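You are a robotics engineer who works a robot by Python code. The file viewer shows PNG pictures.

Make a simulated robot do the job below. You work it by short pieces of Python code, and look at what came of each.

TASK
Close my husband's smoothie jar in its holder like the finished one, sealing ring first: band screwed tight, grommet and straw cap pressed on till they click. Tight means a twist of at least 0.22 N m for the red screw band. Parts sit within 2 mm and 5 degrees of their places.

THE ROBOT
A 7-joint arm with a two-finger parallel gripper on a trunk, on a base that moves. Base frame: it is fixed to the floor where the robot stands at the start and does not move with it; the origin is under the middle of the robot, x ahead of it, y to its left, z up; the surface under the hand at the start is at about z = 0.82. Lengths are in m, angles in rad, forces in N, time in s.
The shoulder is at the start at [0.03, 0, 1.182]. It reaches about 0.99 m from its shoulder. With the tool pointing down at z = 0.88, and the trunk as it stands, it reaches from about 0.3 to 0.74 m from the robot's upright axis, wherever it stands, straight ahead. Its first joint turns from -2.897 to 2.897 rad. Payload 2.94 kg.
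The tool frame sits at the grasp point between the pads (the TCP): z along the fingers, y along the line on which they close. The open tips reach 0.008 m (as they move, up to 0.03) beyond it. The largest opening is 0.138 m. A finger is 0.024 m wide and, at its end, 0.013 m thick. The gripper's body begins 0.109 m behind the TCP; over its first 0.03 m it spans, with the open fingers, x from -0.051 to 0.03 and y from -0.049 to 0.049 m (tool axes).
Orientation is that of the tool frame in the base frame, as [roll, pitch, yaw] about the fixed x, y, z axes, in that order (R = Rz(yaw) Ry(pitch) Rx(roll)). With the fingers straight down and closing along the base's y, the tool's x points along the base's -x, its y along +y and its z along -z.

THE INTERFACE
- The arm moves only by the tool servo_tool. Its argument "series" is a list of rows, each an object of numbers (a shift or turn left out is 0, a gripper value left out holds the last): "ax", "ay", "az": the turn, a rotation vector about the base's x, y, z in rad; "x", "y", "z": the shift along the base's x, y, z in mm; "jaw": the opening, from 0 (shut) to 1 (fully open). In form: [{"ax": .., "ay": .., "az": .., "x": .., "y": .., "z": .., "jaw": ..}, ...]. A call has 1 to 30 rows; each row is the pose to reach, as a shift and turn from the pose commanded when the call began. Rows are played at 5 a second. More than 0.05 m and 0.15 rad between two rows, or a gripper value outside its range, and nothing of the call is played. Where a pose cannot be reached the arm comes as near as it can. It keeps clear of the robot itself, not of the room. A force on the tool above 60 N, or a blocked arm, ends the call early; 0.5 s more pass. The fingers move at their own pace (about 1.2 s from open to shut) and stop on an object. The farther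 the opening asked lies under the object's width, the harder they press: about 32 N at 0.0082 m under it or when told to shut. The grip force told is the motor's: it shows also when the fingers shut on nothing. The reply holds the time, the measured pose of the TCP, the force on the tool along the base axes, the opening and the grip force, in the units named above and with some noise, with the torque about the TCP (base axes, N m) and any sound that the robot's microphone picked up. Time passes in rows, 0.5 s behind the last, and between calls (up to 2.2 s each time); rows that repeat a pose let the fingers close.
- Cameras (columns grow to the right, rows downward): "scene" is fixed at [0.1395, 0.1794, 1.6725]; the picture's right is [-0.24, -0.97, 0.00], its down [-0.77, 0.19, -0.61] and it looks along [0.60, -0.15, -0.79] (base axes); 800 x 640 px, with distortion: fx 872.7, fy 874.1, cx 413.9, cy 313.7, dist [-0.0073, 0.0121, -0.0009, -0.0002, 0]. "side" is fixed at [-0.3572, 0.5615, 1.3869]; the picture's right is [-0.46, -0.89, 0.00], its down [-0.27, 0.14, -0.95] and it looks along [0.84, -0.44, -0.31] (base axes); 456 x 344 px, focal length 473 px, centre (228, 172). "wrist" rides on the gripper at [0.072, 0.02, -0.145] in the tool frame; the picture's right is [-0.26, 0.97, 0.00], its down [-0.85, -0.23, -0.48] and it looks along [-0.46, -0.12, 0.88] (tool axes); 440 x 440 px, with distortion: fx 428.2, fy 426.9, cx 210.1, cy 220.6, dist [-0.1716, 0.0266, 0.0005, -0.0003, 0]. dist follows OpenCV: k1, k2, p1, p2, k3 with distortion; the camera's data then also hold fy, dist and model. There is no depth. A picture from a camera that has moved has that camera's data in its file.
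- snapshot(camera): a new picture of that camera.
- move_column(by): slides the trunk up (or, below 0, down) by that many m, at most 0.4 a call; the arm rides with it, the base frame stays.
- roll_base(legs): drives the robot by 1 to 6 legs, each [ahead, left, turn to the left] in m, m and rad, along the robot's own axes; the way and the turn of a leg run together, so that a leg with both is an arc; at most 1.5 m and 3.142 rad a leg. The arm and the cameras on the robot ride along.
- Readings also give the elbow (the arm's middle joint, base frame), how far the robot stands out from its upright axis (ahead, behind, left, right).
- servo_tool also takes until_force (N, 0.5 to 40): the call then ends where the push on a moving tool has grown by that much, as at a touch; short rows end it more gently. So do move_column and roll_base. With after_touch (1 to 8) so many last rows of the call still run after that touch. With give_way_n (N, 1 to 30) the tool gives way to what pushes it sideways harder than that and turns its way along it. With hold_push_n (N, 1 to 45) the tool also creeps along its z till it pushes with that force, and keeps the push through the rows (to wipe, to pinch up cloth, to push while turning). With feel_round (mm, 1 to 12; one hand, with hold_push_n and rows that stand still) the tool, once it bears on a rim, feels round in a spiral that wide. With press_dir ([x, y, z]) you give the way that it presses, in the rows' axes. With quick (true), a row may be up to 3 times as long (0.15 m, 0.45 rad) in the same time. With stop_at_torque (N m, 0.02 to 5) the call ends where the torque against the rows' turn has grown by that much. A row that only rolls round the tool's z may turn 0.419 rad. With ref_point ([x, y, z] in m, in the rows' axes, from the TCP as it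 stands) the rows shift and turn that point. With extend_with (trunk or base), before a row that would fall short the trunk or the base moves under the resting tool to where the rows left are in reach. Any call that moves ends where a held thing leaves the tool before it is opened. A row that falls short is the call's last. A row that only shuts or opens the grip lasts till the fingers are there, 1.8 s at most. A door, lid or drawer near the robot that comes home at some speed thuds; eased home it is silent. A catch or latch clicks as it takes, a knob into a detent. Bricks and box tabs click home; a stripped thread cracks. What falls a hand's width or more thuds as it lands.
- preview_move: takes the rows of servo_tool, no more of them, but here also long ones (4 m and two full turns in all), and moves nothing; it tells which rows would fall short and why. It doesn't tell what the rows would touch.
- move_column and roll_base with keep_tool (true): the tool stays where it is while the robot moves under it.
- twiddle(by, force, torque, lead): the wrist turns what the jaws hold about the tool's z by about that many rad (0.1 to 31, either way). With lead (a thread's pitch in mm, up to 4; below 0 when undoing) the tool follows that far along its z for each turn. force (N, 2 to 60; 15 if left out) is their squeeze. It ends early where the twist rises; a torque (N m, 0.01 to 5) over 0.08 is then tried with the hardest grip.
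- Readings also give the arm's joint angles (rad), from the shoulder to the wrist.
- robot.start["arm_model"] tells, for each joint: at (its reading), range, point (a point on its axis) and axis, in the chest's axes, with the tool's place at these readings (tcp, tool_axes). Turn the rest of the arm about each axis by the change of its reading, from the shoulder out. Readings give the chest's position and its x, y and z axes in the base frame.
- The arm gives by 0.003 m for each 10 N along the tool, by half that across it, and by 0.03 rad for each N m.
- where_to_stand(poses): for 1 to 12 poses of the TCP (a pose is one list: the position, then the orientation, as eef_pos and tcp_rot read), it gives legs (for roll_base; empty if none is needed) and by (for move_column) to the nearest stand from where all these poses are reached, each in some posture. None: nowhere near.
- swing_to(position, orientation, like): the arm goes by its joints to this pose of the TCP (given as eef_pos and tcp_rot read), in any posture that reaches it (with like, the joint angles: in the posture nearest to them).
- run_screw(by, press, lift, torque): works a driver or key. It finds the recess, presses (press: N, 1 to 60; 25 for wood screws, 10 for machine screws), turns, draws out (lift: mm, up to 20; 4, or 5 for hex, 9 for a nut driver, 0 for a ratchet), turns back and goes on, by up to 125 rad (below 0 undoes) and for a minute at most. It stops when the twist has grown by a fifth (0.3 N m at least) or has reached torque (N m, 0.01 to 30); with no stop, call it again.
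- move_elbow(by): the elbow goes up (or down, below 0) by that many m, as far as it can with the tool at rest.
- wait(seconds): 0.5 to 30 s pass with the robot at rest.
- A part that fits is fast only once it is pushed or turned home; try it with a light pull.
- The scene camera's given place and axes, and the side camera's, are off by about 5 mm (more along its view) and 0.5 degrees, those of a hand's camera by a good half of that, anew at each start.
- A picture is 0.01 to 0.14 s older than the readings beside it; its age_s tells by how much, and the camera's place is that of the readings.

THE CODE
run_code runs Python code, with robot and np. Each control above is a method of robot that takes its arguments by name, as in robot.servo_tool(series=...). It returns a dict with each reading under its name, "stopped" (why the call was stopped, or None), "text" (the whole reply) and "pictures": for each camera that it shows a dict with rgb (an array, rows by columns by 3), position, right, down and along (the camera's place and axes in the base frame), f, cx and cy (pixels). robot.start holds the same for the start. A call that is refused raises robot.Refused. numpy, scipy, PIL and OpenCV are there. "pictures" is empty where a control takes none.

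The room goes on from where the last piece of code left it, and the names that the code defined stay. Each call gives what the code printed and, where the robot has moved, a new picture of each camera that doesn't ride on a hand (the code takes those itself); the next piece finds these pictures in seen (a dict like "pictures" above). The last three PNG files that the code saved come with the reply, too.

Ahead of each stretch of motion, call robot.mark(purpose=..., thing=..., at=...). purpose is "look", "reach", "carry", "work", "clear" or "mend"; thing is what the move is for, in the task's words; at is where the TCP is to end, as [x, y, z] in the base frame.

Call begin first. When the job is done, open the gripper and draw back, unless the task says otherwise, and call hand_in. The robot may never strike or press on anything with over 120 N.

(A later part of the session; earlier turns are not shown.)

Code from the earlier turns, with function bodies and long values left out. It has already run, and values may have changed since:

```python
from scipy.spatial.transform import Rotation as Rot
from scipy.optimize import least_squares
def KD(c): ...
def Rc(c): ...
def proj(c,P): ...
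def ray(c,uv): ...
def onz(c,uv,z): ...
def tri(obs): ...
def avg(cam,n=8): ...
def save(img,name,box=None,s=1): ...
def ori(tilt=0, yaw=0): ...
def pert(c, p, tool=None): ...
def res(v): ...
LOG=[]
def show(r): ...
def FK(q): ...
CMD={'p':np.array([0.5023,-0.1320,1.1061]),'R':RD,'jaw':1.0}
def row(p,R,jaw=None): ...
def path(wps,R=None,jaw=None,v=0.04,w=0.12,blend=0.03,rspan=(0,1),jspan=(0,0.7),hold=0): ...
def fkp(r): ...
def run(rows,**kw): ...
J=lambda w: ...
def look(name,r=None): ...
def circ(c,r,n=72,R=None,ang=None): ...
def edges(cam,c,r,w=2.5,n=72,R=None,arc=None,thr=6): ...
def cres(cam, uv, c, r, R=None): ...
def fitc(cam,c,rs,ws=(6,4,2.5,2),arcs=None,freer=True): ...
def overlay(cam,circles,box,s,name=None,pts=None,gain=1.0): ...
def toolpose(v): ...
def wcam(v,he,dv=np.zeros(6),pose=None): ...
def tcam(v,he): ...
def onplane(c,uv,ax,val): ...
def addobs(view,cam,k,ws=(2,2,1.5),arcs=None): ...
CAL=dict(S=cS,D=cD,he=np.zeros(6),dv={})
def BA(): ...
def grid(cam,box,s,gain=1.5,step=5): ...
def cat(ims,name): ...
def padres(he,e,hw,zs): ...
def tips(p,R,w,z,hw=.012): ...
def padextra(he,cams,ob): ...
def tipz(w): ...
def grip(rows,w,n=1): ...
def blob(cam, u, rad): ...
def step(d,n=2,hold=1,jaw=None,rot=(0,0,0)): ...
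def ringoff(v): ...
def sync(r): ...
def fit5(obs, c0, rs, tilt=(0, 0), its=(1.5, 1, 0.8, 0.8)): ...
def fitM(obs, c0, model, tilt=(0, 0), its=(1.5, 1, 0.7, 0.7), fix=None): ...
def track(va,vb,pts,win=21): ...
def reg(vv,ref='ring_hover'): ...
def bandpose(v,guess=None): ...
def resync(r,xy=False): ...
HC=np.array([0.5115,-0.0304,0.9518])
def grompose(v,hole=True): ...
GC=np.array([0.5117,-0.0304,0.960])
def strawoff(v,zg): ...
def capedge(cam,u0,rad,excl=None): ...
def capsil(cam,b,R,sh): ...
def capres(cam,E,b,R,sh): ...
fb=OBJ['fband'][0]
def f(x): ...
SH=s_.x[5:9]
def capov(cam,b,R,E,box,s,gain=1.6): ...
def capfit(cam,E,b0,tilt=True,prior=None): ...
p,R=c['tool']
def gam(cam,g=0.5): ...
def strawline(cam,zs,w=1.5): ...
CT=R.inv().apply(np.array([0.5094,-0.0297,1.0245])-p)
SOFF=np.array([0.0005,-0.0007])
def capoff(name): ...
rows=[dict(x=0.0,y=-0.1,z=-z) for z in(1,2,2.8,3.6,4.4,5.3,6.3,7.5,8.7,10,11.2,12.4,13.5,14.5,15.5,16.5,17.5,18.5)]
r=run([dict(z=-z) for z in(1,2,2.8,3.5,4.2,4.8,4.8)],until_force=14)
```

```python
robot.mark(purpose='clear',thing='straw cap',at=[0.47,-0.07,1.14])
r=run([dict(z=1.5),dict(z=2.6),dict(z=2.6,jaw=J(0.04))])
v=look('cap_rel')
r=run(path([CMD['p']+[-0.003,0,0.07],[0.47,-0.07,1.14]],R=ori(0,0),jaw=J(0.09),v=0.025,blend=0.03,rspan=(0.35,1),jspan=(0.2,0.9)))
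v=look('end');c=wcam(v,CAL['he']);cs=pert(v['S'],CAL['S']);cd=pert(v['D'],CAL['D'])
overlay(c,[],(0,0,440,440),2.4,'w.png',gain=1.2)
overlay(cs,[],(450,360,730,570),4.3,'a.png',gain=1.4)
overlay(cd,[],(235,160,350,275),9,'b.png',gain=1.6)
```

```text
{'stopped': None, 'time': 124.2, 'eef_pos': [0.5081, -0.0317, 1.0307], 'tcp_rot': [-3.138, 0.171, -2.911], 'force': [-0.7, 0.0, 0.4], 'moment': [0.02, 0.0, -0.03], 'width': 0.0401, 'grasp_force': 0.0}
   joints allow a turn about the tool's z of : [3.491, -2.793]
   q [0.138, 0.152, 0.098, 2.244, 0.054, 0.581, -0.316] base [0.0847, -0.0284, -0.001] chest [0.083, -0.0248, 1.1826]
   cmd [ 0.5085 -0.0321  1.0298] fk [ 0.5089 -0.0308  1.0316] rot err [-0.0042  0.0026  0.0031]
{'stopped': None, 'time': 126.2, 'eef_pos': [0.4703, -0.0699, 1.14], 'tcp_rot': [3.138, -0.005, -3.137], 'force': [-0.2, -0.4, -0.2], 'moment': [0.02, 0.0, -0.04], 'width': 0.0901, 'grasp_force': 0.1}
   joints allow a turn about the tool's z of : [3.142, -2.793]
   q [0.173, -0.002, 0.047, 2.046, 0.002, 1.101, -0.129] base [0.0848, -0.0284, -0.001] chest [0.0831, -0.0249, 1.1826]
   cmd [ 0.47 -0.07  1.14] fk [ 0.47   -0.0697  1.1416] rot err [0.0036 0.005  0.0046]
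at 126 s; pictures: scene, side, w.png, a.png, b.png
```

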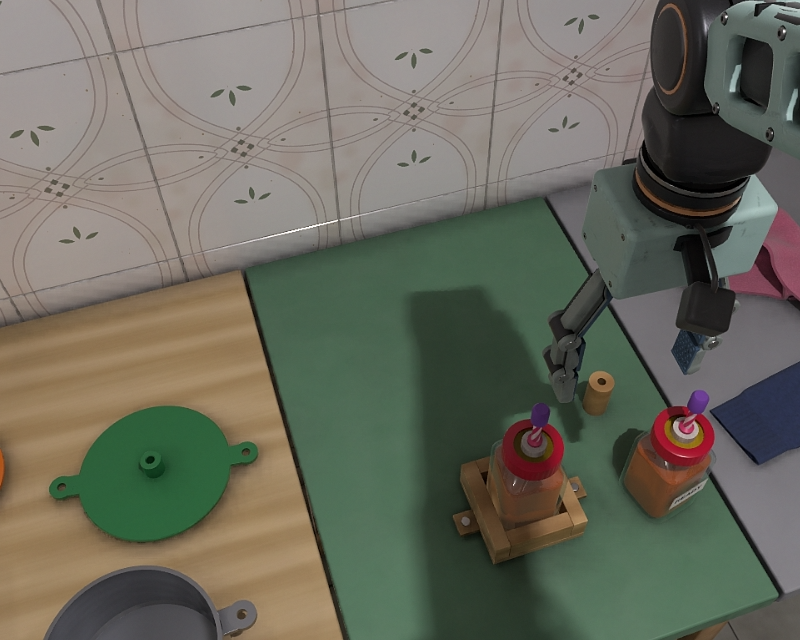

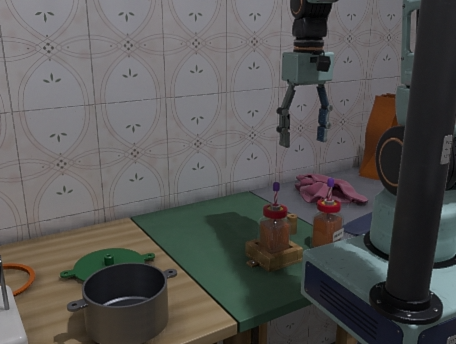

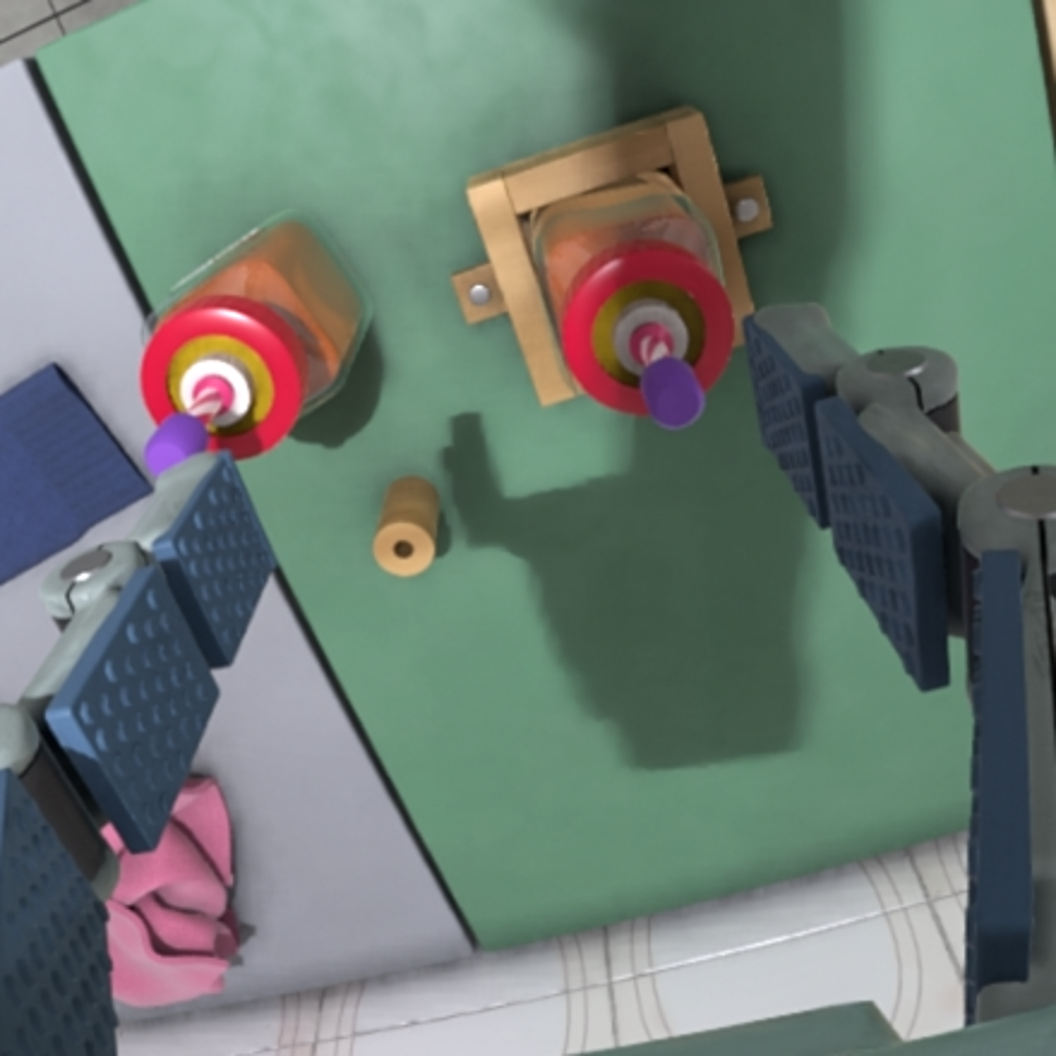

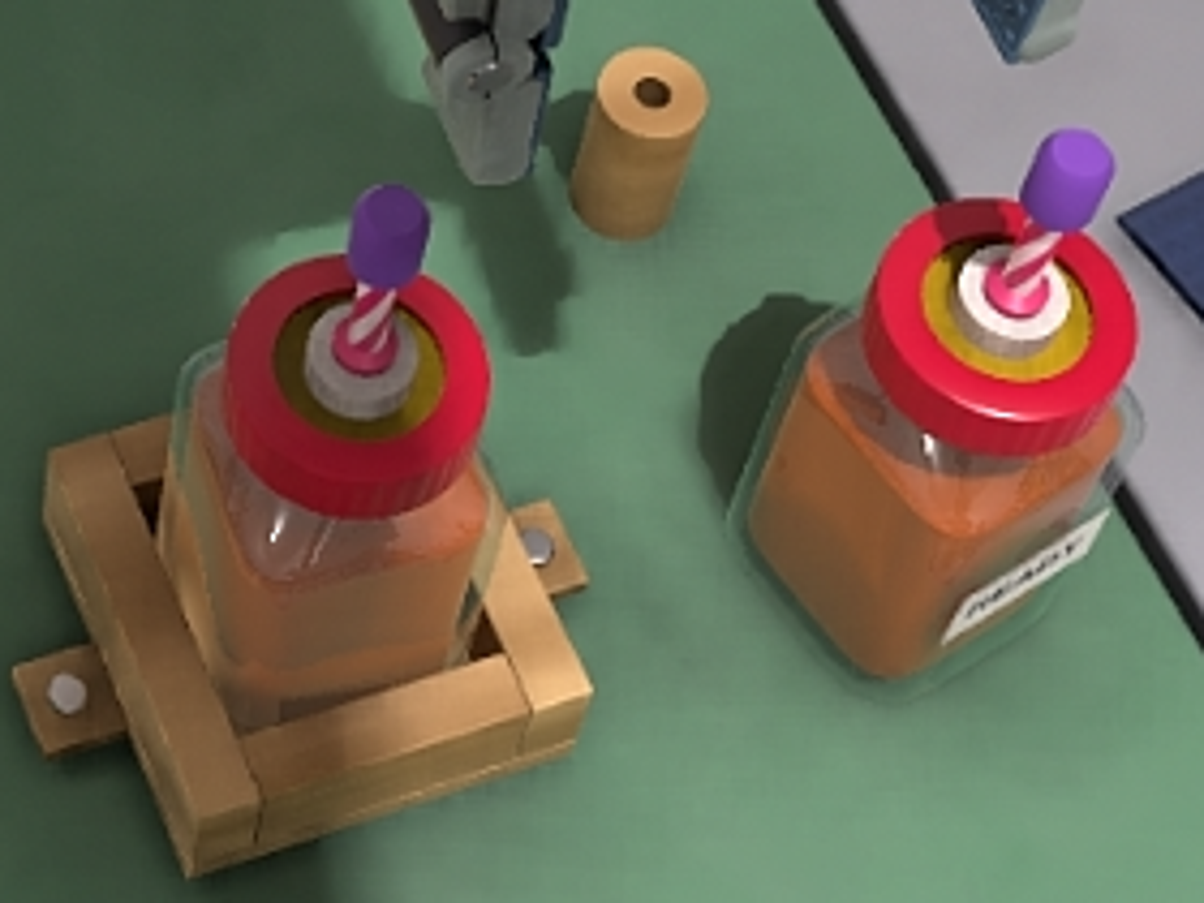

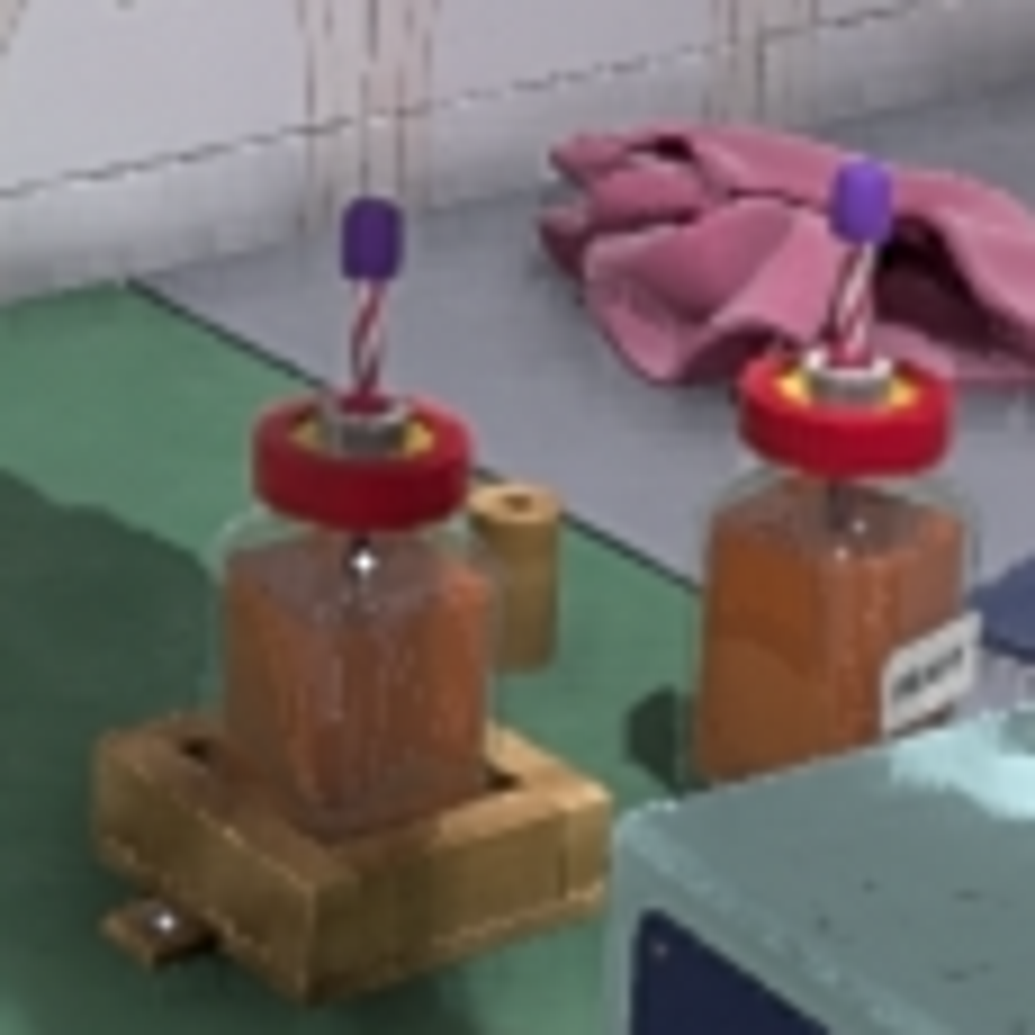

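```python
bt=HC+[0,0,.0027];A2=[[(60,300)],[(70,290)]]
bS=fitc(cs,bt,[.0284,.0187],ws=(1.5,1.2),arcs=A2)[0];bW=fitc(c,bt,[.0284,.0187],ws=(4,2,1.5),arcs=A2)[0];print(bS,bW)
c3=dict(c);c3['position']=c['position']+bS-bW
print('grommet',[(fitc(k,GC,[.0122],ws=(1.5,1.2),arcs=[[(45,100),(260,315)]],freer=False)[0]-bS)*1000 for k in(cs,c3)])
EE=[(k,capedge(k,proj(k,bS+[0,0,.052])[0],rad)) for k,rad in((cs,22),(c3,26),(cd,10))]
f=lambda x:np.concatenate([capres(k,e,x[:3],Rot.from_rotvec([x[3],x[4],0]),SH) for k,e in EE if len(e)])
s_=least_squares(f,np.r_[bS+[0,0,.044],0,0],x_scale=[1e-3]*3+[.03]*2,loss='cauchy',f_scale=.3)
print('cap foot - band top (mm)',(s_.x[:3]-bS)*1000,'tilt deg',np.degrees(s_.x[3:]),np.median(abs(s_.fun)))
print('finished jar',fitc(cs,fb,[.0285,.0189],ws=(1.5,1.2))[0]-fb)
print([ (l['time'],l['heard']) for l in LOG if 'heard' in l])
```

```text
[ 0.5118 -0.0302  0.9545] [ 0.5128 -0.0299  0.9545]
grommet [array([-0.1047, -0.098 ,  5.5   ]), array([ 0.0578, -0.1308,  5.5   ])]
cap foot - band top (mm) [ 0.133  -0.5038 44.5219] tilt deg [-0.5979  1.6299] 0.17111274314490288
finished jar [-0.0001  0.0001  0.    ]
[(85.2, 'snap'), (123.1, 'snap')]
at 126 s; pictures: none, as the robot has not moved
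```

Request:
hand_in()

```text
Handed in.
```

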